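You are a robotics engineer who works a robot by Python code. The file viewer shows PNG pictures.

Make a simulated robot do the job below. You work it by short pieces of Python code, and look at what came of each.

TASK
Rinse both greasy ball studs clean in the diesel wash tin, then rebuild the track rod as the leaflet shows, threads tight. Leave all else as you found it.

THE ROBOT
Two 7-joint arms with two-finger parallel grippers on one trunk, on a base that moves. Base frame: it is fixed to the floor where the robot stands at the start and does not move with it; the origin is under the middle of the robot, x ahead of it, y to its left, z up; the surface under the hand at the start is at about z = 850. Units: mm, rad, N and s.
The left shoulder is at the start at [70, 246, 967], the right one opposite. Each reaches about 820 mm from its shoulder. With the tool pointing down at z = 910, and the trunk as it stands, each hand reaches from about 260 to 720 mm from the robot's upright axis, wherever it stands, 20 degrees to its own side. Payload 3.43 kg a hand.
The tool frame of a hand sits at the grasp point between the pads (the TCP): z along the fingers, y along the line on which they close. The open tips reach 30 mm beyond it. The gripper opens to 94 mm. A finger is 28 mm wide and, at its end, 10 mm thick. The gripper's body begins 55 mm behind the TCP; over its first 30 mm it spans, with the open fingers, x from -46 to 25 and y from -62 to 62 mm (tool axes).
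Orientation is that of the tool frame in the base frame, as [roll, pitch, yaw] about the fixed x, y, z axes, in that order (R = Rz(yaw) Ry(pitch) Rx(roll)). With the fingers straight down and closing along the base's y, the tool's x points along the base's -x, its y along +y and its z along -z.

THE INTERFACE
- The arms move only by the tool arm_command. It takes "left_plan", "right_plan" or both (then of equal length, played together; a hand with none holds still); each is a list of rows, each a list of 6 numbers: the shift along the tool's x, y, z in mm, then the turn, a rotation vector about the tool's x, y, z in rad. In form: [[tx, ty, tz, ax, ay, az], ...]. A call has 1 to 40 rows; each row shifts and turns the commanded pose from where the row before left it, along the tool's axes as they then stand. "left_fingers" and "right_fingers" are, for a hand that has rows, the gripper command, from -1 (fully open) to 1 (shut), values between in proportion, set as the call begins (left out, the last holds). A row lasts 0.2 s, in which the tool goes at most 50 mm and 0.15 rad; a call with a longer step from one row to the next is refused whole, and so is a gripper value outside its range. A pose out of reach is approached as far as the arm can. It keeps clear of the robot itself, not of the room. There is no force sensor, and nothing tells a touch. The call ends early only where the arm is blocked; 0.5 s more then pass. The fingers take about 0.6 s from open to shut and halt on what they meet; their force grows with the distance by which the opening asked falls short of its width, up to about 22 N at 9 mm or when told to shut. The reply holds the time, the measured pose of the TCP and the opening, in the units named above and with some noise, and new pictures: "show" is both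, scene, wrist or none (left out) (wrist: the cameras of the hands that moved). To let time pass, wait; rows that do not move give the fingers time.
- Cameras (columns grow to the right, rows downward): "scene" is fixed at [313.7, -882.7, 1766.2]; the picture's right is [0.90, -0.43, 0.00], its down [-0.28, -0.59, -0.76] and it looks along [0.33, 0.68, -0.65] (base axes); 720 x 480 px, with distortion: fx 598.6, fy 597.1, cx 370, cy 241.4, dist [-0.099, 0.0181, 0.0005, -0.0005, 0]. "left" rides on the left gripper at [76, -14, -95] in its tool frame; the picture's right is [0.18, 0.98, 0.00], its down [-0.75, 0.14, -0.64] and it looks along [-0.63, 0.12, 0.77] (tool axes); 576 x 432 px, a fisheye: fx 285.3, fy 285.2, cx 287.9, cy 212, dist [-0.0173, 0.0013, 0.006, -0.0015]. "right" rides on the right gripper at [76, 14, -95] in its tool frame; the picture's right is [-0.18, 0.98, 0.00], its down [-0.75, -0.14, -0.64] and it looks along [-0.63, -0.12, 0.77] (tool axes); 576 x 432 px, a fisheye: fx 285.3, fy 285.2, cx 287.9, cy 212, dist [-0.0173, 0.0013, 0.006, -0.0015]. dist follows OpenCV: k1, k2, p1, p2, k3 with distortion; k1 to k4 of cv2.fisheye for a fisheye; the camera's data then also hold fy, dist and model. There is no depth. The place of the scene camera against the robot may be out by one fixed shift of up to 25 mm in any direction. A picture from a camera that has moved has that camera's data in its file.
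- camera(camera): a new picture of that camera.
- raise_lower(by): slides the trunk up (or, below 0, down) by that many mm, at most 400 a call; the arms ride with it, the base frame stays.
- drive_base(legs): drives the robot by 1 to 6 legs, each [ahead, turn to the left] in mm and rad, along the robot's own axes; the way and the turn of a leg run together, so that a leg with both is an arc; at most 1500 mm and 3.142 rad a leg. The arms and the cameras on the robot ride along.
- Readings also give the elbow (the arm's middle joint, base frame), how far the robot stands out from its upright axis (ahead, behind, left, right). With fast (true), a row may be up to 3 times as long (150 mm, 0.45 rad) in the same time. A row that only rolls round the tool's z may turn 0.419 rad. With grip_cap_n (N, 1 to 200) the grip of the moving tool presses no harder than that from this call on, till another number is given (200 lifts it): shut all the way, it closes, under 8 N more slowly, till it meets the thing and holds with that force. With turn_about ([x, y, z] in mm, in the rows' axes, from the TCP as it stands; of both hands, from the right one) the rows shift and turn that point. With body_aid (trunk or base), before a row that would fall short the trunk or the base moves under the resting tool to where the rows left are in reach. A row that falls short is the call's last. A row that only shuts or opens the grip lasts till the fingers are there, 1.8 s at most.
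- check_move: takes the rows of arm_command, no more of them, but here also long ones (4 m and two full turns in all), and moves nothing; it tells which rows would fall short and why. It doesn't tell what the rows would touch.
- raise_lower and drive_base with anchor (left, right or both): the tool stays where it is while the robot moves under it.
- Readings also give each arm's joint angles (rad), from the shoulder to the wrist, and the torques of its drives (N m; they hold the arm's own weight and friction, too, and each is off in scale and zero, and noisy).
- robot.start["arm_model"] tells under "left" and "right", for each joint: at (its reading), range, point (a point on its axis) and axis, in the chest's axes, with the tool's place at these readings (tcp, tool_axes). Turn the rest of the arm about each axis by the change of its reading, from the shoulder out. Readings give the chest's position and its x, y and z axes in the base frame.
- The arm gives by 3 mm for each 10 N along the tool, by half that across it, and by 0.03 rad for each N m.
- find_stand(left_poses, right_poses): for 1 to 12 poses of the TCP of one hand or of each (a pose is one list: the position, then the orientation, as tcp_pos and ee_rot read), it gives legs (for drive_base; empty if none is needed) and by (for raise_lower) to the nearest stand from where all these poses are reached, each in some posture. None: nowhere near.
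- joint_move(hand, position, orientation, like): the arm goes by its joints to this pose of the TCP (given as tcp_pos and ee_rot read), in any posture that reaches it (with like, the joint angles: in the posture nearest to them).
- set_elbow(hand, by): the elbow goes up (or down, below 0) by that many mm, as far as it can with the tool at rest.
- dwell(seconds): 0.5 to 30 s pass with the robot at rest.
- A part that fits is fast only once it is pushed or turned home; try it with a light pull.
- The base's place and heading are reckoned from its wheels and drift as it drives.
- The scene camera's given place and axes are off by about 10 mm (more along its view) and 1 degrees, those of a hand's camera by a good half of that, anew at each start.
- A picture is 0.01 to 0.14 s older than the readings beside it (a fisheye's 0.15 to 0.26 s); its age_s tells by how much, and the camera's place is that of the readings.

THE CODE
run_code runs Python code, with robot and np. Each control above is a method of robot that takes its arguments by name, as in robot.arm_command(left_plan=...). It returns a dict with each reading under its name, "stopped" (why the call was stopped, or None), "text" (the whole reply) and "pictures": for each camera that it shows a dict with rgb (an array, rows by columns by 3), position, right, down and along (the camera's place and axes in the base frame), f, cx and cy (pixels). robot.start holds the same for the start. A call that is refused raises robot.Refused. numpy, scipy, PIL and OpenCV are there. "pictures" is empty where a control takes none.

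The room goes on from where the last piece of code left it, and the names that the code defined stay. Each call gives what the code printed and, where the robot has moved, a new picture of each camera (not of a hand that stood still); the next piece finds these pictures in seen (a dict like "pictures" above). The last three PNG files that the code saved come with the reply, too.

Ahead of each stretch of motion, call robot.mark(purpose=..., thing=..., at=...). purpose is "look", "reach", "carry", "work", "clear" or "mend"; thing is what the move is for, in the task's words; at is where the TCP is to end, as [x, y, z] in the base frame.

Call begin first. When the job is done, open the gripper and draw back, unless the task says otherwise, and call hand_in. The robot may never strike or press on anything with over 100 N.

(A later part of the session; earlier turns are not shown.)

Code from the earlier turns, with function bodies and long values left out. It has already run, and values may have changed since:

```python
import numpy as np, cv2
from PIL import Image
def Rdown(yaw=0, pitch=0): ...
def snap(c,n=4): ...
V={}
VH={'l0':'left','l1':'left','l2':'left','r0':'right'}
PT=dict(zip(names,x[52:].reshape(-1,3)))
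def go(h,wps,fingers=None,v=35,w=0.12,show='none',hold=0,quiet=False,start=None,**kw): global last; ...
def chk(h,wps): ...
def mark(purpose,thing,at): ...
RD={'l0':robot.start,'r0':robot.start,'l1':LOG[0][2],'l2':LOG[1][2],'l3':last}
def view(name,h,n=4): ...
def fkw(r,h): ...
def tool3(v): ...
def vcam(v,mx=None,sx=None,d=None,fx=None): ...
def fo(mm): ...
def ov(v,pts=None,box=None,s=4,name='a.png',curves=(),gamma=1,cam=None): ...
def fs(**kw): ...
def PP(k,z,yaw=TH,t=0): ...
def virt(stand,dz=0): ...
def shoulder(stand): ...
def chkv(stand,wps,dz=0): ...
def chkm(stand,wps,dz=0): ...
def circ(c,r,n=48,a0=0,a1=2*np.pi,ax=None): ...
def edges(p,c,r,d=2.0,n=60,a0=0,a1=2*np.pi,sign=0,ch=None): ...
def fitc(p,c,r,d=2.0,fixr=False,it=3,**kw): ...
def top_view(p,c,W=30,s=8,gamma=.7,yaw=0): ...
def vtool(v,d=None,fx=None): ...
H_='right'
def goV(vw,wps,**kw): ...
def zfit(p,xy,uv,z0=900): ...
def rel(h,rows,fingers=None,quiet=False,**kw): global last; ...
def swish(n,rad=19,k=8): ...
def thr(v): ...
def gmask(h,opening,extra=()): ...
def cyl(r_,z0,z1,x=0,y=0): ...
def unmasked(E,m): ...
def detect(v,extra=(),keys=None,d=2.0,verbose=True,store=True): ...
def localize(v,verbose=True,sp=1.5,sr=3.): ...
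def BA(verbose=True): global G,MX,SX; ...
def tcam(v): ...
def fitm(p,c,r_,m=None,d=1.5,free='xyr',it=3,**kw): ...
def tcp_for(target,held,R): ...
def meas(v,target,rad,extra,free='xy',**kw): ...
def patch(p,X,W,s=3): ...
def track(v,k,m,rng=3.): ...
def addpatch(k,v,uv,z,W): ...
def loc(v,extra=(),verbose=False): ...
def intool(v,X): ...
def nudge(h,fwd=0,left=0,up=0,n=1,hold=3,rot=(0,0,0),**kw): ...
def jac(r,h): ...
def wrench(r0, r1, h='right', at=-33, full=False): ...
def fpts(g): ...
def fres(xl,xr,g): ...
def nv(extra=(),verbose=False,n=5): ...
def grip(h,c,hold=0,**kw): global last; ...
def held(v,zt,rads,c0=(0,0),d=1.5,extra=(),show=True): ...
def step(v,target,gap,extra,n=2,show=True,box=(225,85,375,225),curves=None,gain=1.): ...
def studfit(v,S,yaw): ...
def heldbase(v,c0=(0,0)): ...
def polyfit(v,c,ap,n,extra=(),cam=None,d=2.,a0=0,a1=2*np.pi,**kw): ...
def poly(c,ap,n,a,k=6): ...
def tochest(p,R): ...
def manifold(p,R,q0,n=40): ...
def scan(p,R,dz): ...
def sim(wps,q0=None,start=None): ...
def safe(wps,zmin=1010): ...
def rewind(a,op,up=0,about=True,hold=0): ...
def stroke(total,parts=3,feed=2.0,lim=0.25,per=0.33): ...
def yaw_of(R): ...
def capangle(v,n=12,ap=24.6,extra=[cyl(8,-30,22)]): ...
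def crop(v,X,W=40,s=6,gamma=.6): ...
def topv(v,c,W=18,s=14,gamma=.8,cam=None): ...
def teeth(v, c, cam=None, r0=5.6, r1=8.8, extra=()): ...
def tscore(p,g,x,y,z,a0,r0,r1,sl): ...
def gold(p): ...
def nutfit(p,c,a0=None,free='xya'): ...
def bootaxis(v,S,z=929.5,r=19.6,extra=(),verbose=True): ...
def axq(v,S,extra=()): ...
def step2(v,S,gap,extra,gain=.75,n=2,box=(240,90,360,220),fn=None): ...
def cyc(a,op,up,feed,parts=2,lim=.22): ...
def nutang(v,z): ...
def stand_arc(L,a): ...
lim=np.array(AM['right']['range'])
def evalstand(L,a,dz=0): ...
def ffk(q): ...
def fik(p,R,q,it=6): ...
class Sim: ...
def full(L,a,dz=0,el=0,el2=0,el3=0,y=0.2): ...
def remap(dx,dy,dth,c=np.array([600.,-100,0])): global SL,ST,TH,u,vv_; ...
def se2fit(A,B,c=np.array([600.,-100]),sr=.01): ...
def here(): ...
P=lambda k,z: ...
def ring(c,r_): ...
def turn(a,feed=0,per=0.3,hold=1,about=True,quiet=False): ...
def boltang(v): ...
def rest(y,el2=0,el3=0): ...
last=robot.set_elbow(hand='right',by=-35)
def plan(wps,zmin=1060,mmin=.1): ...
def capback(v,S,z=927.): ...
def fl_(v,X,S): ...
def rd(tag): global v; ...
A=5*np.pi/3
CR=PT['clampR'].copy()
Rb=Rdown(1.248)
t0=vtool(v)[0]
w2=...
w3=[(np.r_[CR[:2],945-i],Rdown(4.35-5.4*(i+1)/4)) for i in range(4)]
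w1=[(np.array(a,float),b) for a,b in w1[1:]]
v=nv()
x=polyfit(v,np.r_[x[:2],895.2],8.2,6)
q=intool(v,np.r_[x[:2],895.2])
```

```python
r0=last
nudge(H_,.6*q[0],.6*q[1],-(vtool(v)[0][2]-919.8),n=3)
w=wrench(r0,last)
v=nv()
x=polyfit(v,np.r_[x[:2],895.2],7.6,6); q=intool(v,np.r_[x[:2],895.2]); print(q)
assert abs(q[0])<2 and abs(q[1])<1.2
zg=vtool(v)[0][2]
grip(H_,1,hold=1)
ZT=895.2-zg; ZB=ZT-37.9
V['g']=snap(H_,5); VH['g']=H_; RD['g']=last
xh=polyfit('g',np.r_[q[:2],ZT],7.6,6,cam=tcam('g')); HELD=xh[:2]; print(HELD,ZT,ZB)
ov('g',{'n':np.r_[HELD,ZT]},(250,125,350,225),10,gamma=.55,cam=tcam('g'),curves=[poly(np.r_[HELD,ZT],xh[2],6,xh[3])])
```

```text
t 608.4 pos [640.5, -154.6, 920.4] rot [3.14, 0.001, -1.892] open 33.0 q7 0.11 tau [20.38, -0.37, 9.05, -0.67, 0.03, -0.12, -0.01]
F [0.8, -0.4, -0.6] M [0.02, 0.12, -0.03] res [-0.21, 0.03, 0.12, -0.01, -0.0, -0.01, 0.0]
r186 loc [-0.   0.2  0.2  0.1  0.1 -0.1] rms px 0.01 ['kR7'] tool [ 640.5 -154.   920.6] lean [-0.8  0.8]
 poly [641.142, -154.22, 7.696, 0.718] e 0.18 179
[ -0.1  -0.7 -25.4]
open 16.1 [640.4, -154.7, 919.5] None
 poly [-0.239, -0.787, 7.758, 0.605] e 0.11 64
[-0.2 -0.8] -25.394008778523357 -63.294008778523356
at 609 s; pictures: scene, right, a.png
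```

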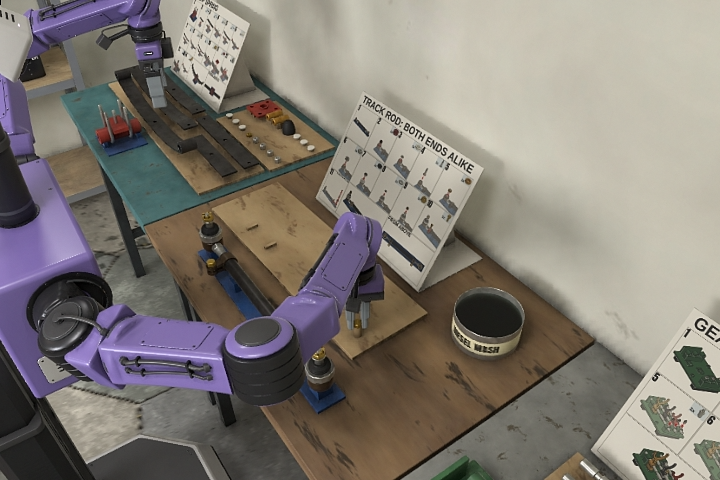

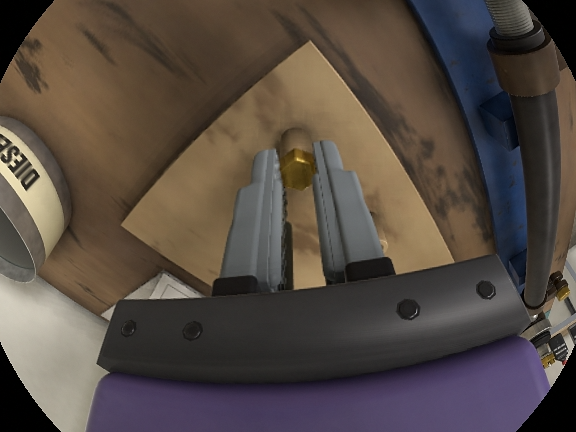

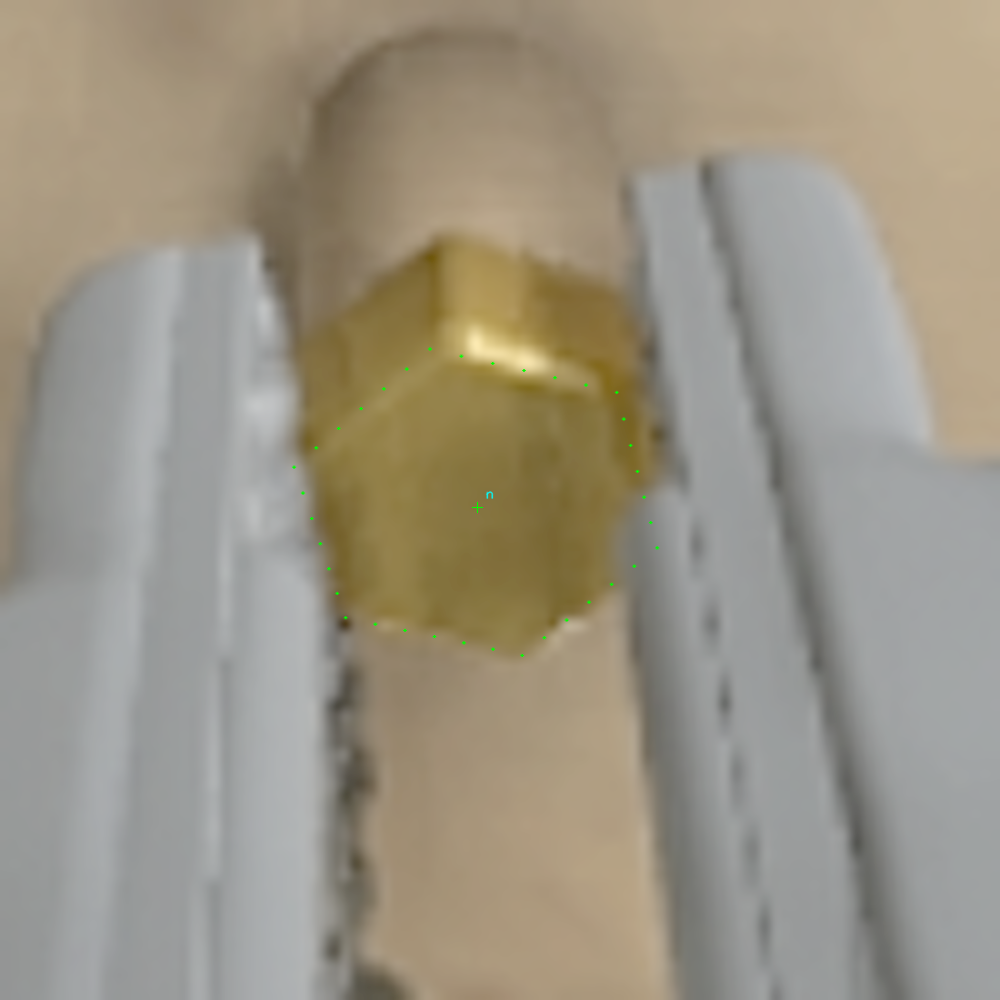

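```python
HELD=np.array([-.2,-.15])
EX=[cyl(10.5,-ZT-1,-ZT+10),cyl(6,-ZT+9,-ZB+1)]
R43=Rdown(4.35)
T=tcp_for(CR+[0,0,16],[HELD[0],HELD[1],ZB],R43); print(T)
t0=vtool(v)[0]
wps=[(t0+[0,0,18],Rb),(t0+[0,0,42],Rb),(np.array([575,-160,1008.]),Rdown(2.6)),(T+[10,2,16],Rdown(4.05)),(T,R43)]
plan(wps,mmin=.09)
mark('carry','clamp bolt (right end)',T-[0,0,39])
goV(v,wps,hold=3,w=.14)
v=nv(EX)
x,q,E=meas(v,CR,5.8,EX,d=1.5); x2,q2,E=meas(v,CR,11.7,EX,d=1.5); print('offset',q[:2]-HELD,'gap',ZB-q[2])
a=ov(v,{},(255,95,345,215),9,None,gamma=.55,curves=[circ(x[:3],5.8),circ(x2[:3],11.7)])
b=ov(v,{},(255,95,345,215),9,None,gamma=.55,cam=tcam(v),curves=[circ(np.r_[HELD,ZB],4.0),circ(np.r_[HELD,ZB+1.2],5.0),poly(np.r_[HELD,ZT],7.7,6,np.pi/6)])
Image.fromarray(np.hstack([a,b])).save('a.png')
```

```text
[ 472.6 -172.5  986.1]
every row is in reach | margin 0.14 elbow min 1135 [1.8, 1.41, 1.54, 2.38, -0.7, -2.07, -2.51]
right t 615.1 pos [ 471.6 -173.5  984.8] err [-1.  -1.  -1.3] roterr [ 1.7 -1.3 -0.4] open 16.1 q [1.841, 1.408, 1.494, 2.381, -0.71, -2.056, -2.524]
r187 loc [ 0.1  0.1  0.1  0.2 -0.2  0. ] rms px 0.03 ['kR8', 'kR11', 'kR12'] tool [ 472.2 -173.4  985.1] lean [0.7 0.3]
world [472.68, -172.13, 906.8, 5.8] e 0.15 36 in tool (fwd,left,up) [-1.35, -0.1, -78.31]
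world [472.71, -172.36, 906.8, 11.7] e 0.19 42 in tool (fwd,left,up) [-1.14, 0.01, -78.31]
offset [-1.1  0. ] gap 15.01626788280857
at 615 s; pictures: scene, right, a.png
```

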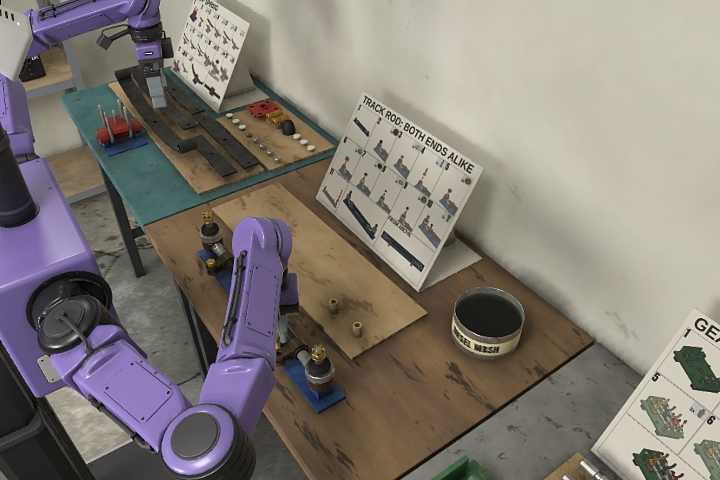

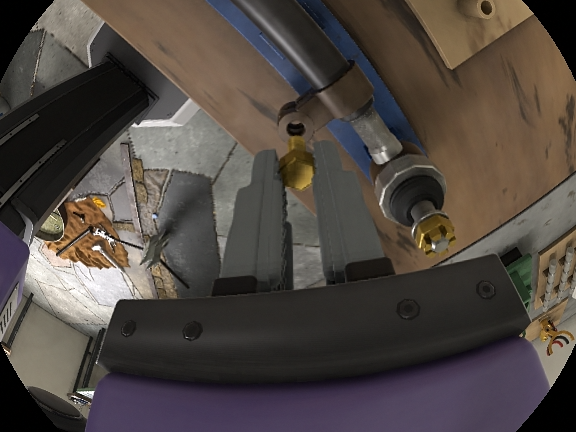

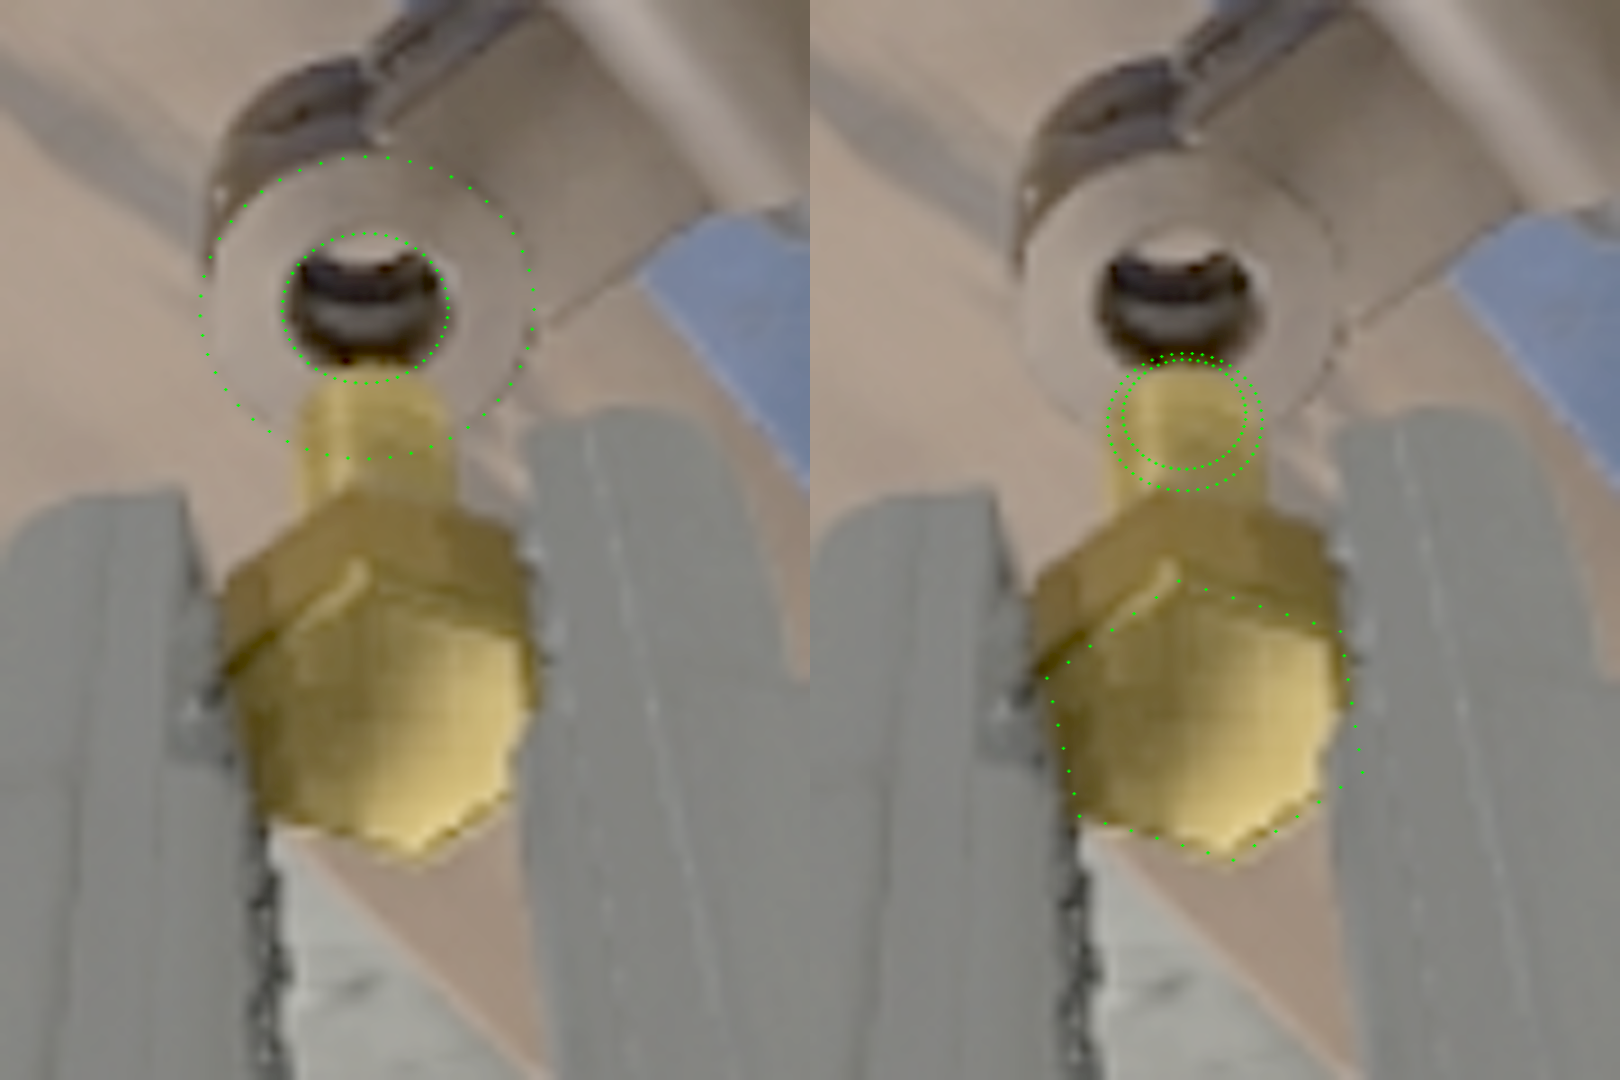

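```python
CR=np.array([472.7,-172.22,906.8]); PT['clampR']=CR.copy()
cvs=[circ(CR,5.8),circ(CR,11.7)]
v,off,gap,w=step(v,CR,1.0,EX,n=2,curves=cvs,gain=.7,box=(245,90,355,200))
```

```text
F [-3.1, 1.5, -2.5] M [-0.23, -0.46, -0.03] res [-0.36, -0.13, 0.16, -0.04, 0.01, -0.02, 0.0]
r188 loc [-0.1 -0.3  0.2 -0.1 -0.4 -0.8] rms px 0.04 ['kR8', 'kR11', 'kR12'] tool [ 472.7 -172.7  971.1] lean [1.4 0.9]
  offset fwd,left [-0.15, -0.08] gap 1.0
at 616 s; pictures: scene, right, a.png
```

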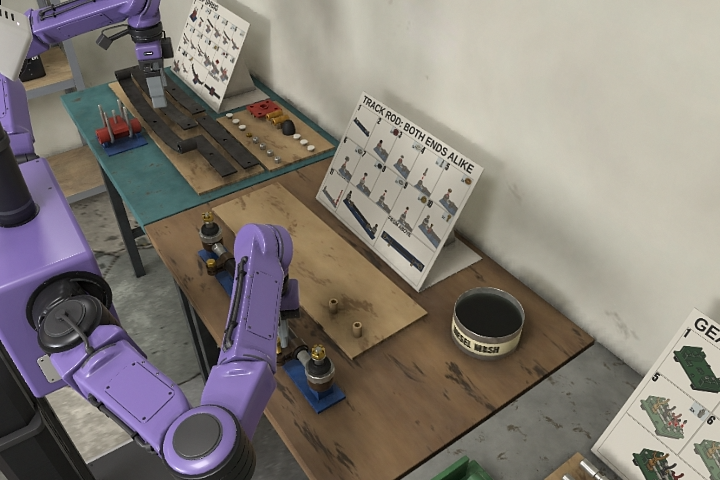

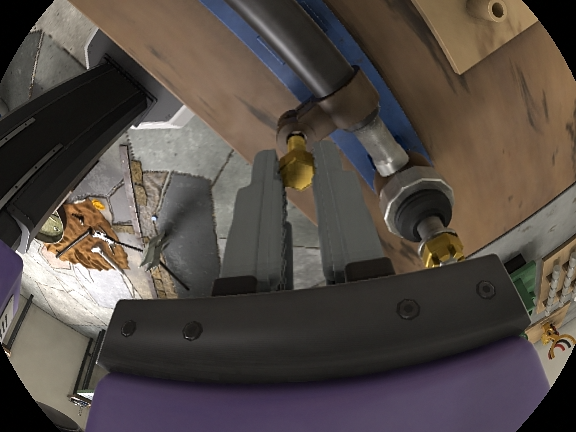

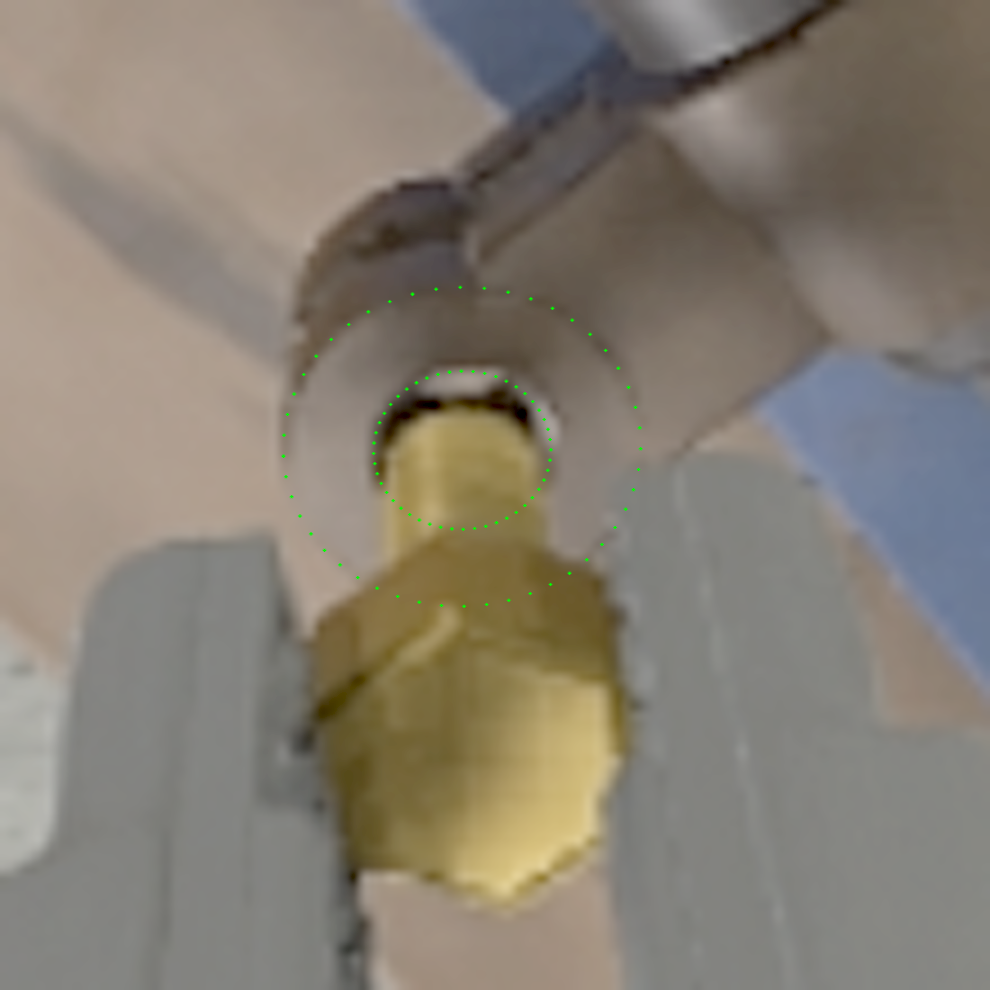

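```python
rfree=last
v,off,gap,w=step(v,CR,-10.0,EX,n=3,curves=cvs,gain=.6,box=(245,90,355,200))
```

```text
F [2.0, 0.4, -0.5] M [-0.08, 0.1, -0.0] res [0.26, 0.02, -0.12, -0.0, -0.0, 0.01, -0.0]
r189 loc [ 0.3 -0.2  0.4 -0.2 -0.8 -0.3] rms px 0.04 ['kR8', 'kR11', 'kR12'] tool [ 473.1 -172.9  961.1] lean [-0.1 -1.3]
  offset fwd,left [-0.35, -0.46] gap -9.0
at 618 s; pictures: scene, right, a.png
```

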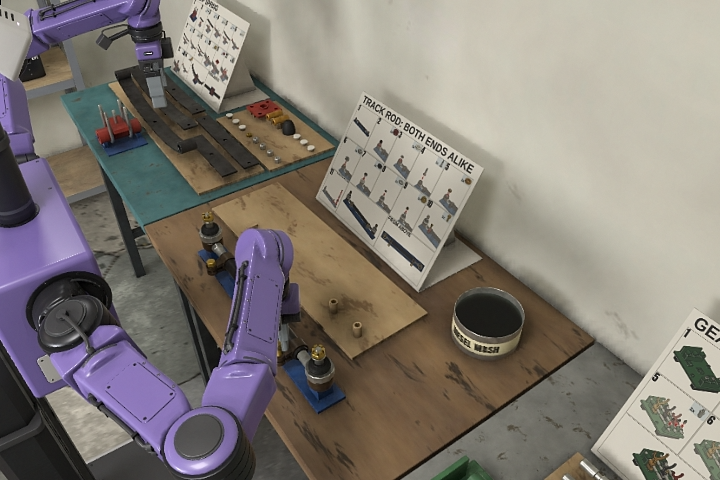

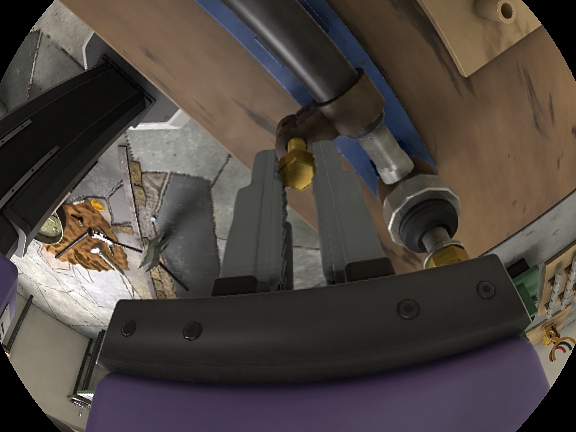

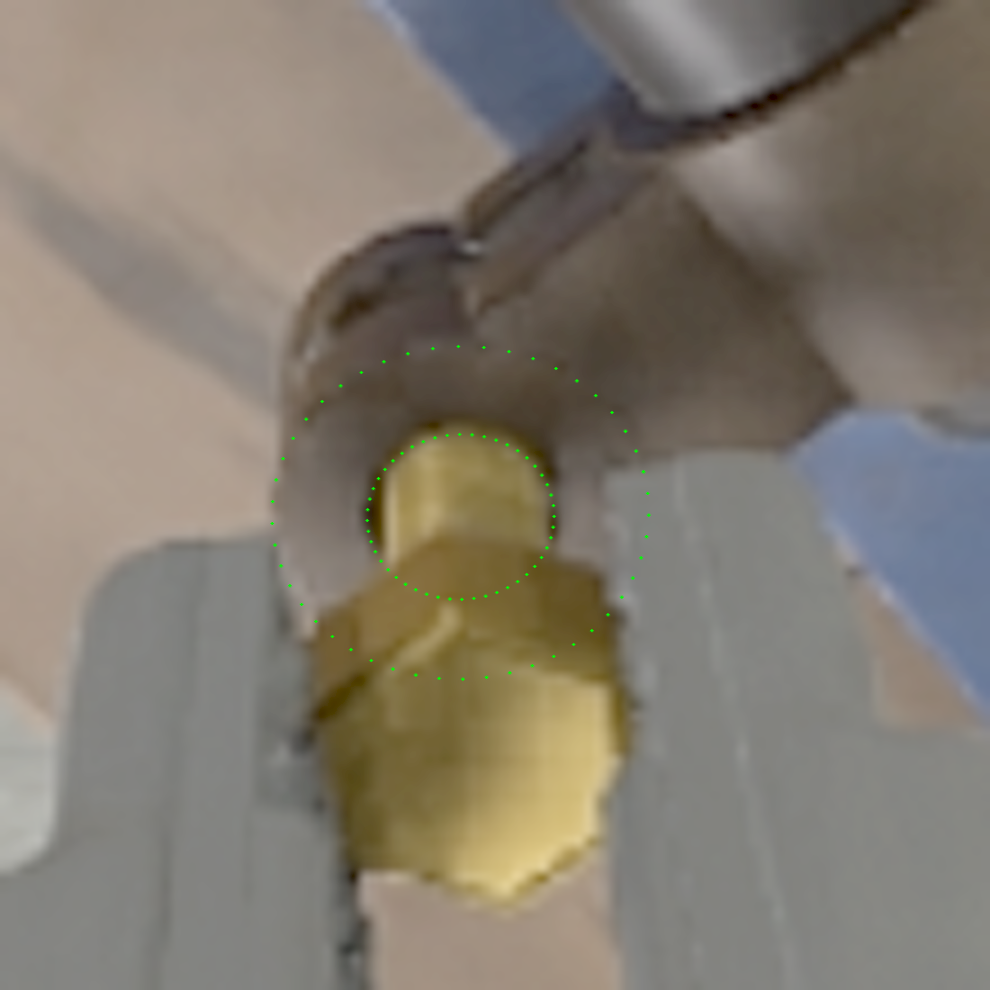

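```python
rfree=last
v,off,gap,w=step(v,CR,-25.0,EX,n=4,curves=cvs,gain=.6,box=(245,90,355,200))
print(last['right_joint angles'],last['right_joint torques'],last["right joints allow a turn about the tool's z of"])
```

```text
F [1.6, 2.0, 5.8] M [-0.41, -0.47, 0.02] res [-0.11, -0.14, 0.05, -0.06, 0.01, -0.01, 0.0]
r190 loc [ 0.2 -0.1  0.5 -0.2 -0.5 -0.1] rms px 0.02 ['kR8', 'kR11', 'kR12'] tool [ 472.8 -173.4  946.3] lean [ 1.4 -2.5]
  offset fwd,left [-0.92, -0.41] gap -23.8
[1.766, 1.414, 1.435, 2.395, -0.88, -1.939, -2.585] [10.69, -1.11, 6.87, 0.89, 0.26, 0.87, 0.02] [5.585, -0.349]
at 619 s; pictures: scene, right, a.png
```

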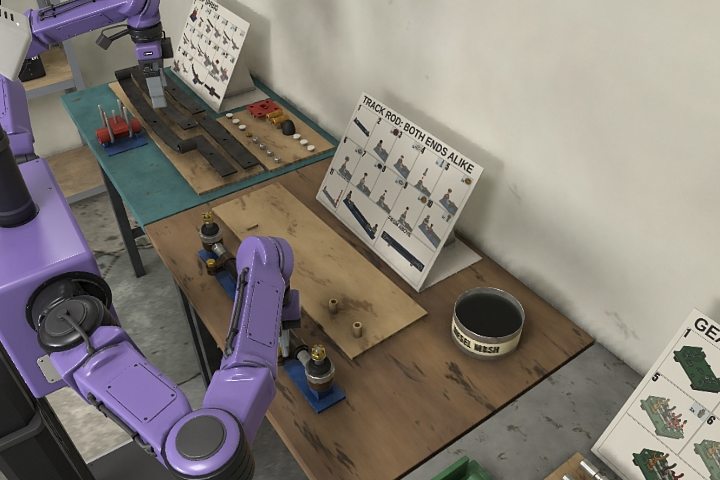

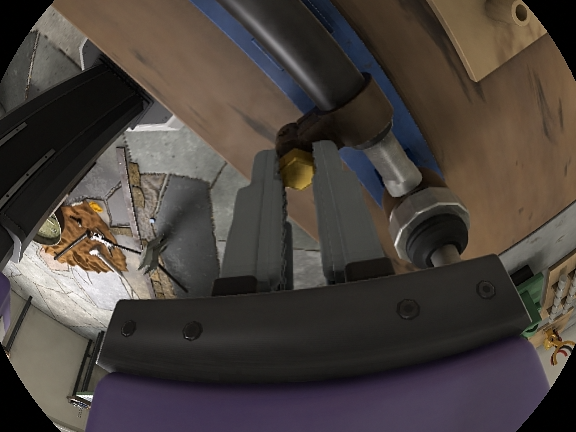

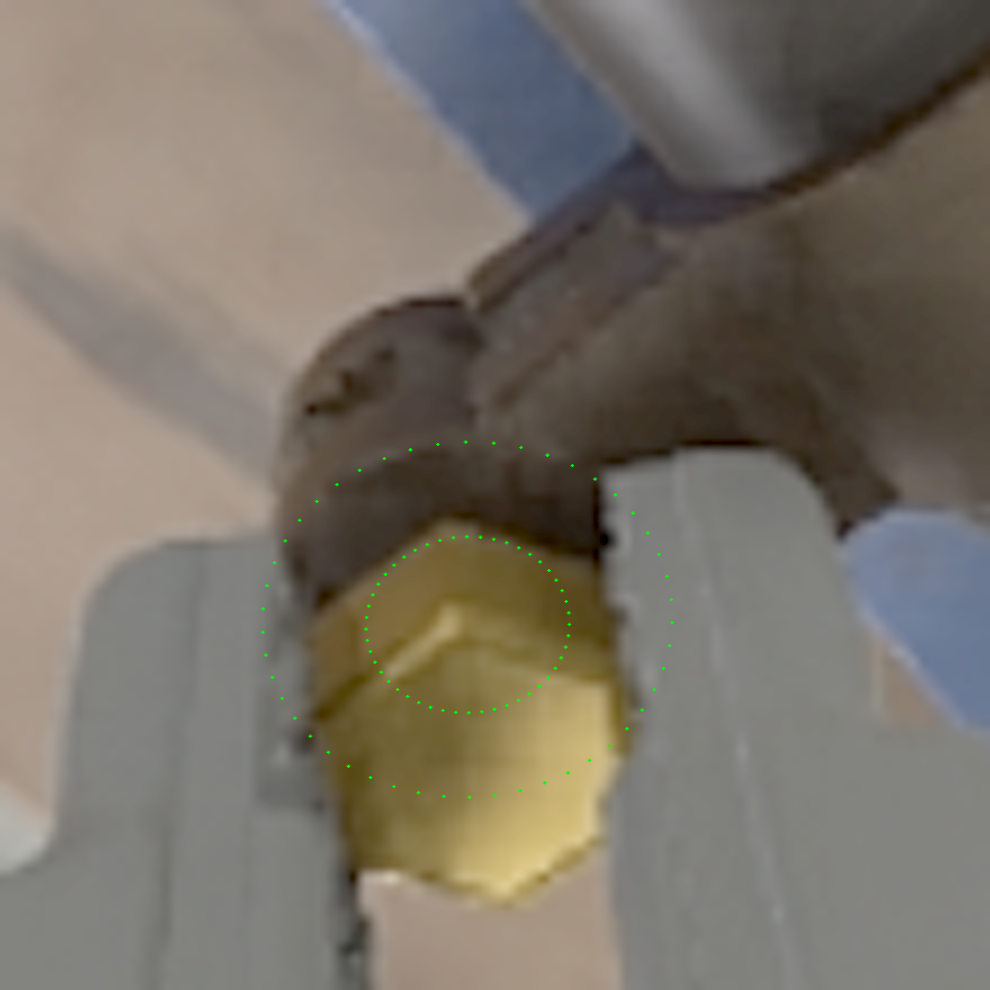

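```python
print(robot.check_move(right_plan=[[0,0,0,0,0,5.4/14]]*14)['text'][:300])
mark('work','clamp bolt (right end)',[472.7,-172.2,941.5])
rel(H_,[[-.6*off[0],.6*off[1],1.2,0,0,0]]+[[0,0,0,0,0,1.8/6]]*6,turn_about=[float(-HELD[0]),float(HELD[1]),0.])
t=stroke(3.6,parts=2,feed=0,lim=.2); tot=5.4; print(t,last['right_joint angles'],last['right_elbow'])
v=nv(EX); q=intool(v,CR); print('offset',q[:2]-HELD,'gap',ZB-q[2])
ov(v,{},(225,85,375,225),7,gamma=.55,curves=cvs)
```

```text
every row is in reach
t 621.1 pos [472.0, -172.2, 944.6] rot [3.137, 0.0, -0.586] open 16.1 q7 -0.801 tau [9.69, -2.13, 5.72, 0.76, 0.12, 1.06, 0.03]
t 622.8 q7 0.99 tau7 0.03 z 945.0 945.6 xy [ 473.8 -170.5] open 16.1
t 624.7 q7 2.78 tau7 0.03 z 944.9 945.3 xy [ 472.5 -173.3] open 16.1
False [2.042, 1.395, 1.15, 2.396, -0.894, -1.878, 2.784] [308.9, -461.5, 1144.7]
r191 loc [ 0.5  0.2 -0.3 -0.3  0.4  2. ] rms px 0.07 ['kR6', 'kR7'] tool [ 473.5 -172.7  944.7] lean [ 5.  -6.6]
offset [-0.9 -0.3] gap -25.4450270318735
at 625 s; pictures: scene, right, a.png
```

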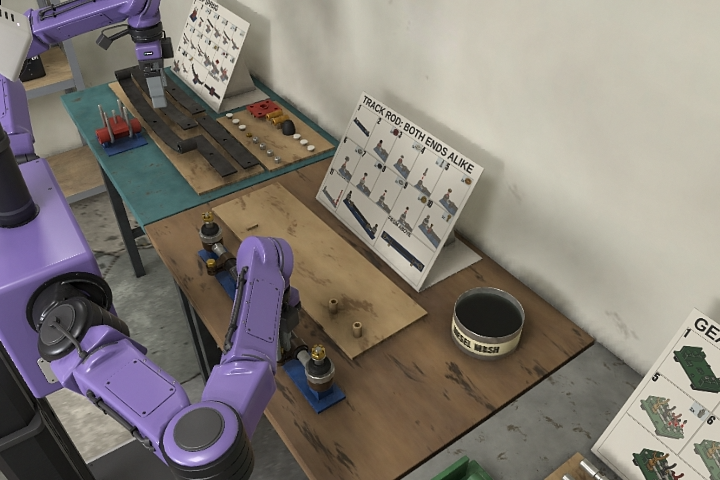

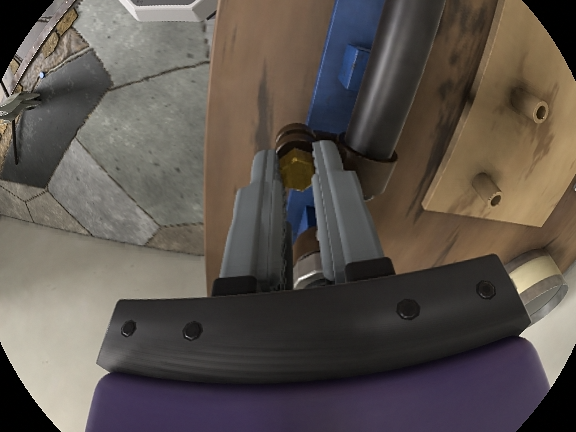

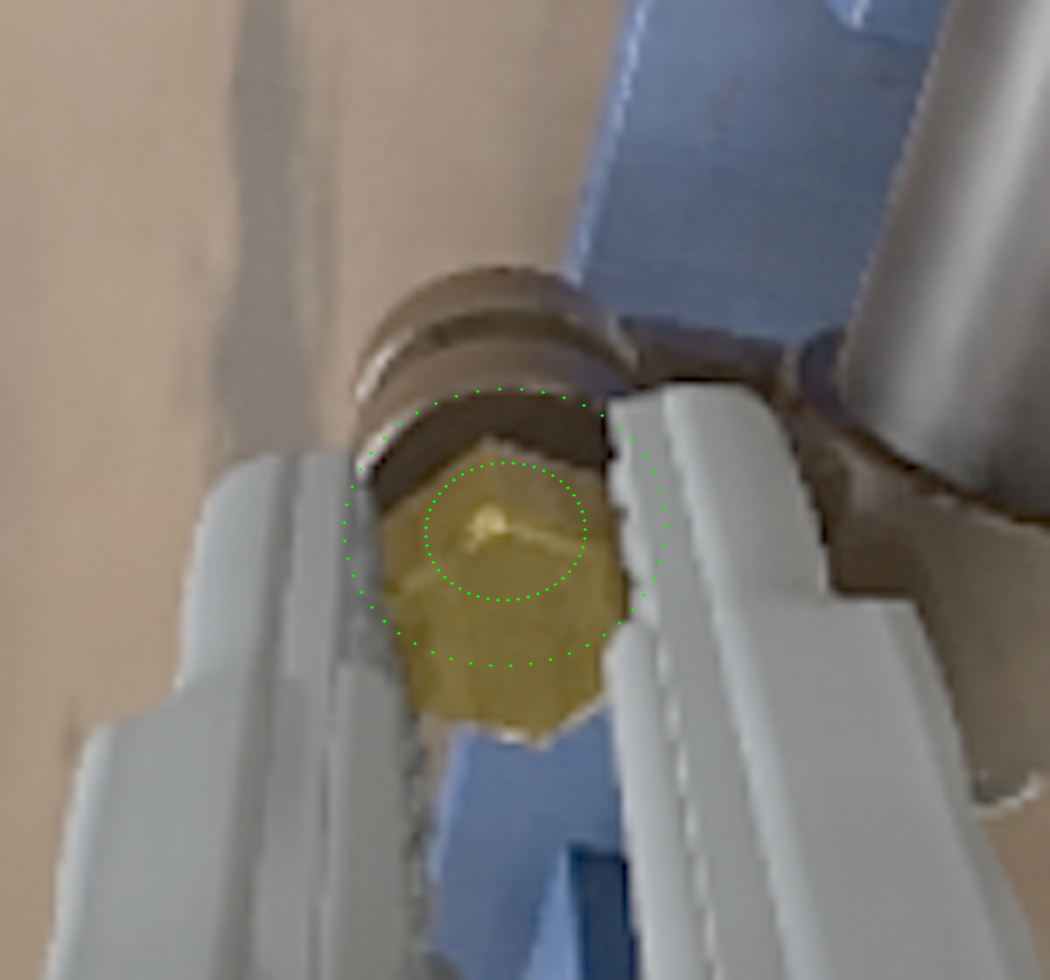

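```python
t=cyc(A,27,1.8,1.3,lim=.15); tot+=A; print(t)
if not t:
    t=cyc(A,27,0.4,1.3,lim=.15); tot+=A; print(t)
v=nv(EX); q=intool(v,CR); print('turns %.2f'%(tot/2/np.pi),'offset',q[:2]-HELD,'gap',ZB-q[2])
ov(v,{},(225,85,375,225),7,gamma=.55,curves=cvs)
```

```text
rewound q [1.813, 1.405, 1.391, 2.396, -0.878, -1.932, -2.419] elbow [307.0, -462.0, 1129.2] [472.7, -170.3, 945.7] 27.0
open 16.0 [473.8, -171.6, 944.9] None
t 630.9 q7 0.19 tau7 0.01 z 944.9 944.0 xy [ 472.1 -172.7] open 16.0
t 633.0 q7 2.78 tau7 -0.04 z 944.0 944.6 xy [ 472.4 -171.4] open 16.0
False
rewound q [1.758, 1.412, 1.442, 2.4, -0.888, -1.934, -2.428] elbow [303.0, -460.7, 1127.2] [471.9, -171.1, 944.3] 27.1
open 16.0 [473.5, -172.2, 944.3] None
t 639.5 q7 0.18 tau7 0.0 z 943.4 943.0 xy [ 472.4 -173.1] open 16.0
t 641.6 q7 2.79 tau7 0.03 z 943.3 944.5 xy [ 471.8 -171.8] open 16.0
False
r192 loc [ 0.6  0.2 -0.6 -0.5  0.7  6.9] rms px 0.13 ['kR6', 'kR7'] tool [ 472.8 -171.3  942.7] lean [-2.  -4.4]
turns 2.53 offset [ 0.9 -0.3] gap -27.43540374388298
at 642 s; pictures: scene, a.png
```

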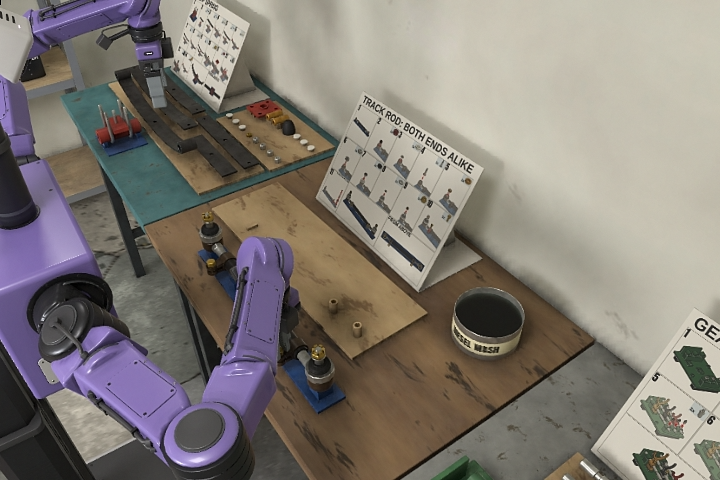

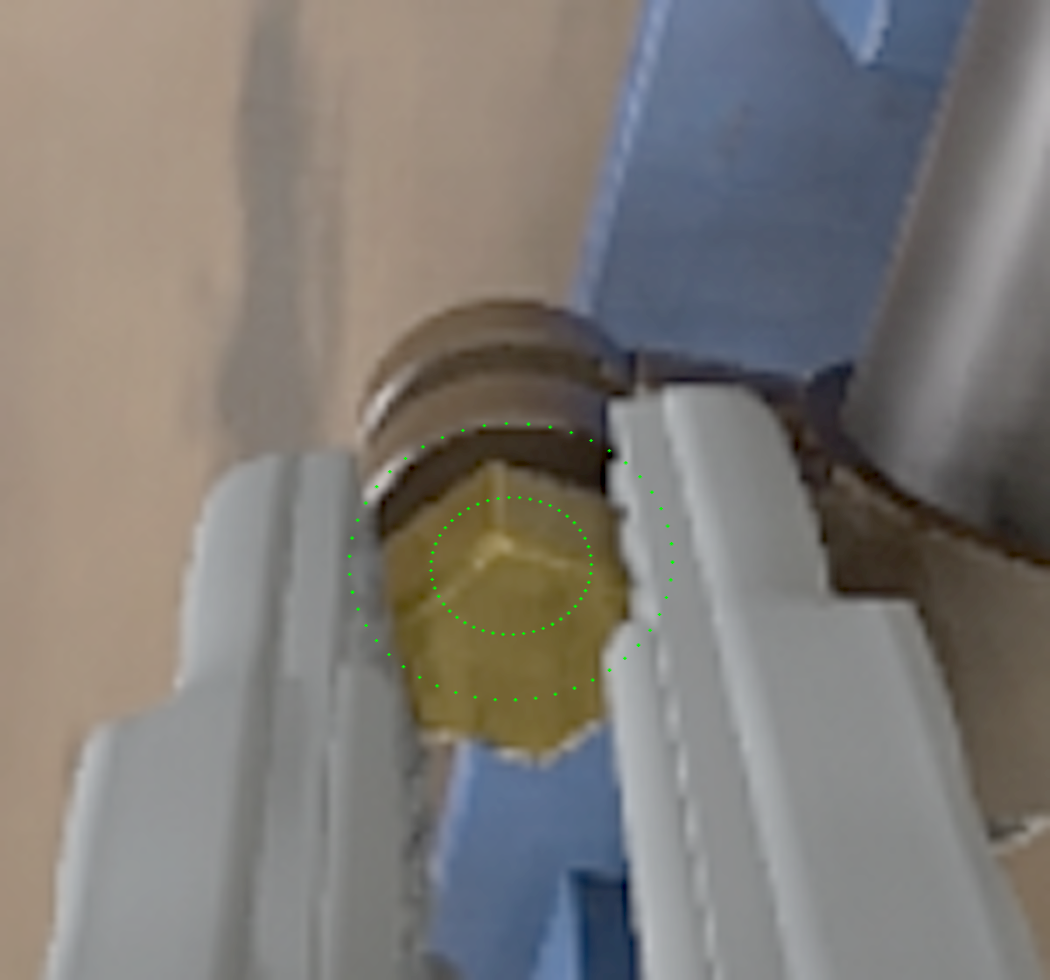

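```python
t=cyc(A,27,0.5,1.3,lim=.15); tot+=A; print(t)
if not t:
    rewind(A,27,0.5); grip(H_,1)
    r=turn(3.6,feed=1.1,per=.33,hold=0); tot+=3.6
    for k in range(4):
        if r['right_joint torques'][6]>.12 or r['right_opening']>17.2: break
        r=turn(.38,hold=1); tot+=.38
v=nv(EX); q=intool(v,CR); print('turns %.2f'%(tot/2/np.pi),'offset',q[:2]-HELD,'gap',ZB-q[2])
ov(v,{},(225,85,375,225),7,gamma=.55,curves=cvs)
```

```text
rewound q [1.761, 1.412, 1.436, 2.4, -0.888, -1.932, -2.426] elbow [301.1, -460.7, 1127.1] [471.9, -171.8, 943.2] 27.1
open 15.9 [473.4, -171.2, 944.3] None
t 648.1 q7 0.17 tau7 0.03 z 943.5 942.3 xy [ 472.7 -172.3] open 15.9
t 650.2 q7 2.78 tau7 0.02 z 943.0 942.2 xy [ 472.5 -171.5] open 15.9
False
rewound q [1.77, 1.408, 1.422, 2.396, -0.892, -1.927, -2.435] elbow [305.8, -462.3, 1129.0] [471.6, -172.4, 942.1] 27.0
open 16.2 [474.0, -172.2, 942.1] None
t 657.3 q7 1.15 tau7 0.03 z 940.7 942.5 xy [ 473.4 -172. ] open 16.2
t 658.2 q7 1.52 tau7 0.13 z 940.6 942.2 xy [ 473.4 -171.7] open 16.2
r193 loc [-0.   1.  -0.1  0.1  0.5  9.3] rms px 0.28 ['kR1', 'kR2', 'kR3', 'kR4', 'kR6', 'kR8'] tool [ 472.2 -171.6  941. ] lean [-1.3 -5.7]
turns 3.99 offset [ 0.6 -0.4] gap -29.114706801681912
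at 658 s; pictures: scene, right, a.png
```

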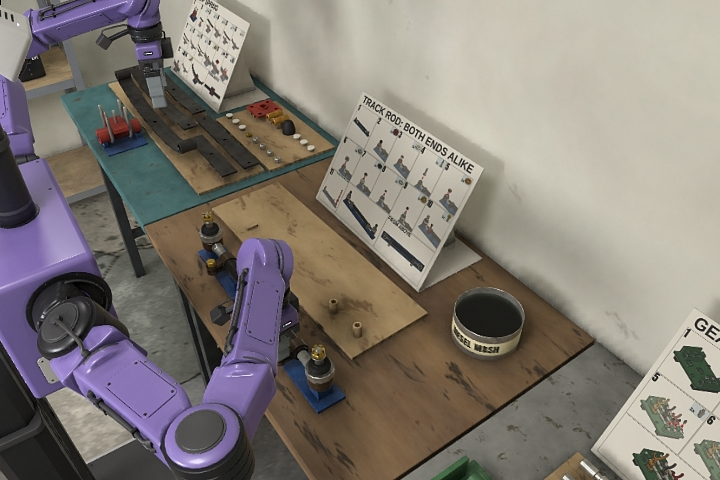

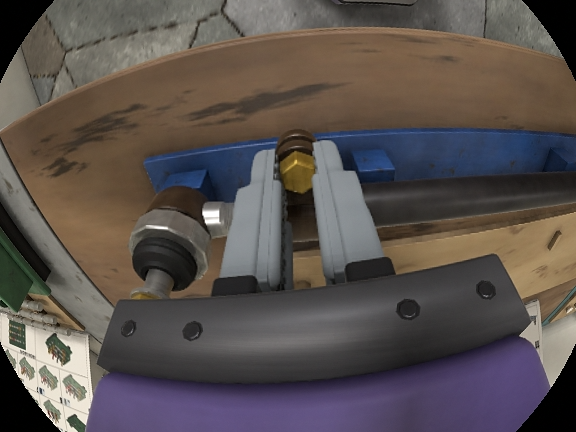

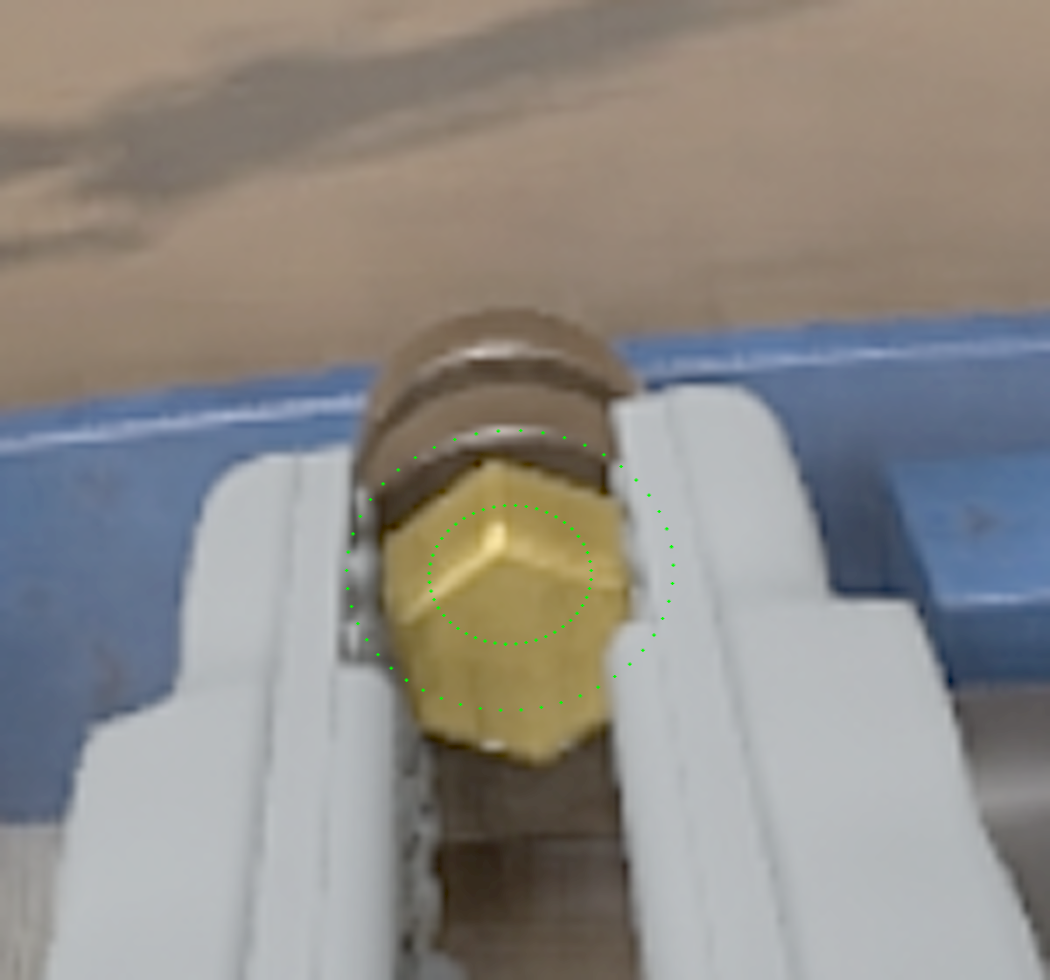

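```python
b0=boltang(v); print('bolt angle',b0,'tool',yaw_of(vtool(v)[1]))
r=turn(.3,hold=2); r=turn(.25,hold=2); tot+=.55
v=nv(EX); b1=boltang(v); print('bolt angle',b1,'tool',yaw_of(vtool(v)[1]))
ov(v,{},(225,85,375,225),7,gamma=.55,curves=cvs)
```

```text
poly [1.253, 0.034, 8.24, 0.53] e 0.11 58
bolt angle 0.7574288157775496 tool 0.22725033179449794
t 658.9 q7 1.81 tau7 0.22 z 941.2 942.2 xy [ 474.4 -172.9] open 17.7
t 659.6 q7 2.08 tau7 0.14 z 940.8 942.0 xy [ 473.5 -172.1] open 18.1
r194 loc [-0.1  0.5 -0.2 -0.   0.2  9.2] rms px 0.31 ['kR1', 'kR2', 'kR3', 'kR4', 'kR6'] tool [ 472.8 -171.4  941. ] lean [ 6.  -9.3]
 poly [0.671, 0.711, 8.216, 0.872] e 0.08 63
bolt angle 0.5513008385940674 tool -0.3204704987678499
at 660 s; pictures: scene, right, a.png
```

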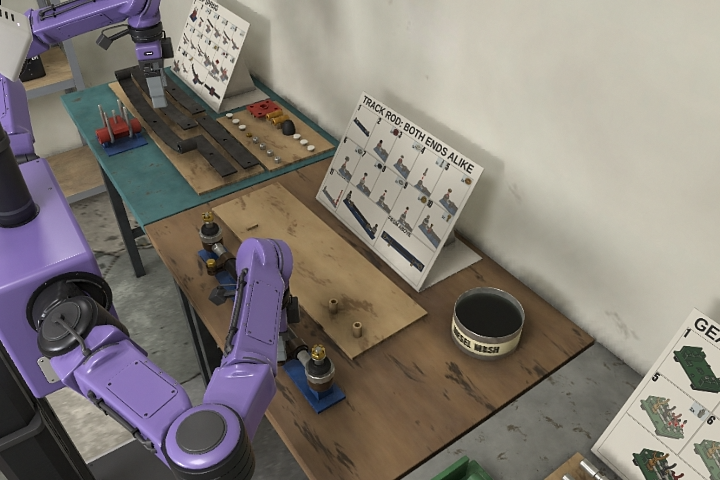

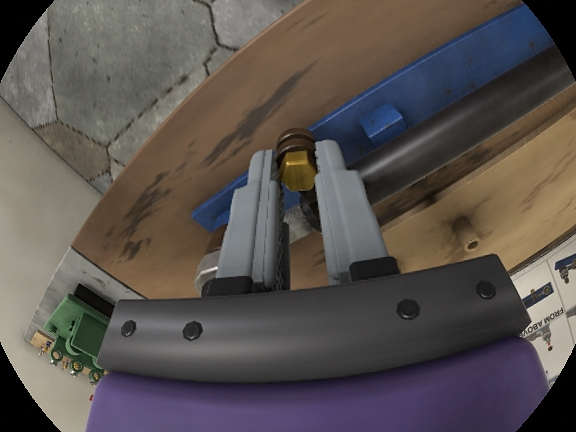

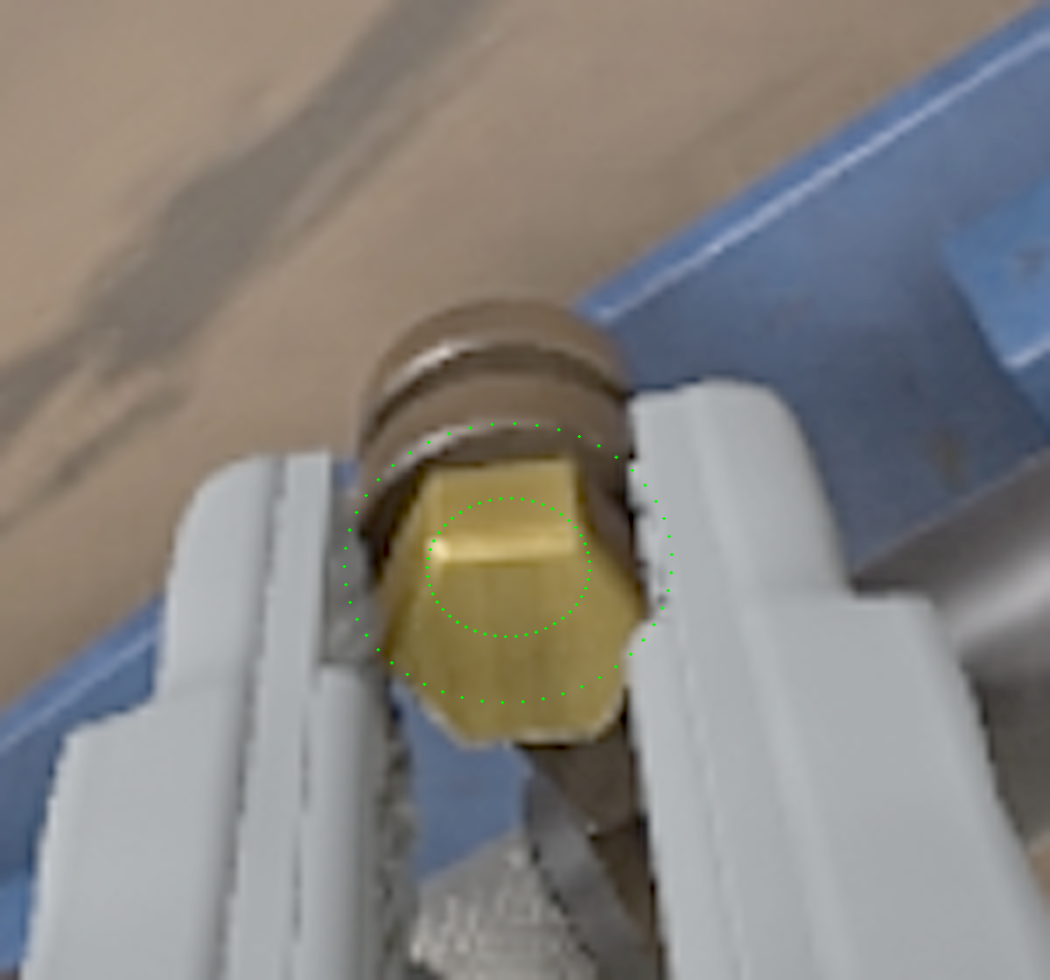

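```python
rewind(.40,25,0.3,hold=1); grip(H_,1)
r=turn(.17,hold=2); r=turn(.23,hold=2)
v2=nv(EX); b2=boltang(v2); print('bolt angle',b1,b2,'tool',yaw_of(vtool(v2)[1]))
a=ov(v,{},(255,125,345,215),9,None,gamma=.55); b=ov(v2,{},(255,125,345,215),9,None,gamma=.55)
Image.fromarray(np.hstack([a,b])).save('a.png'); v=v2
```

```text
rewound q [1.918, 1.407, 1.265, 2.398, -0.904, -1.883, 1.679] elbow [302.9, -462.6, 1133.5] [472.1, -170.1, 941.2] 25.4
open 16.3 [472.0, -172.2, 941.3] None
t 662.1 q7 1.84 tau7 0.2 z 941.3 941.8 xy [ 472.4 -172.1] open 17.5
t 663.0 q7 2.07 tau7 0.12 z 941.2 941.2 xy [ 472.3 -172.1] open 18.4
r195 loc [ 0.5  0.5  0.3 -1.1 -0.   5.3] rms px 0.31 ['kR1', 'kR2', 'kR3', 'kR4', 'kR6'] tool [ 473.5 -171.6  941.7] lean [ 0.6 -3.3]
 poly [0.584, -0.041, 7.637, 0.046] e 0.11 58
bolt angle 0.5513008385940674 0.7660154125879516 tool -0.32737566864521217
at 663 s; pictures: scene, a.png
```

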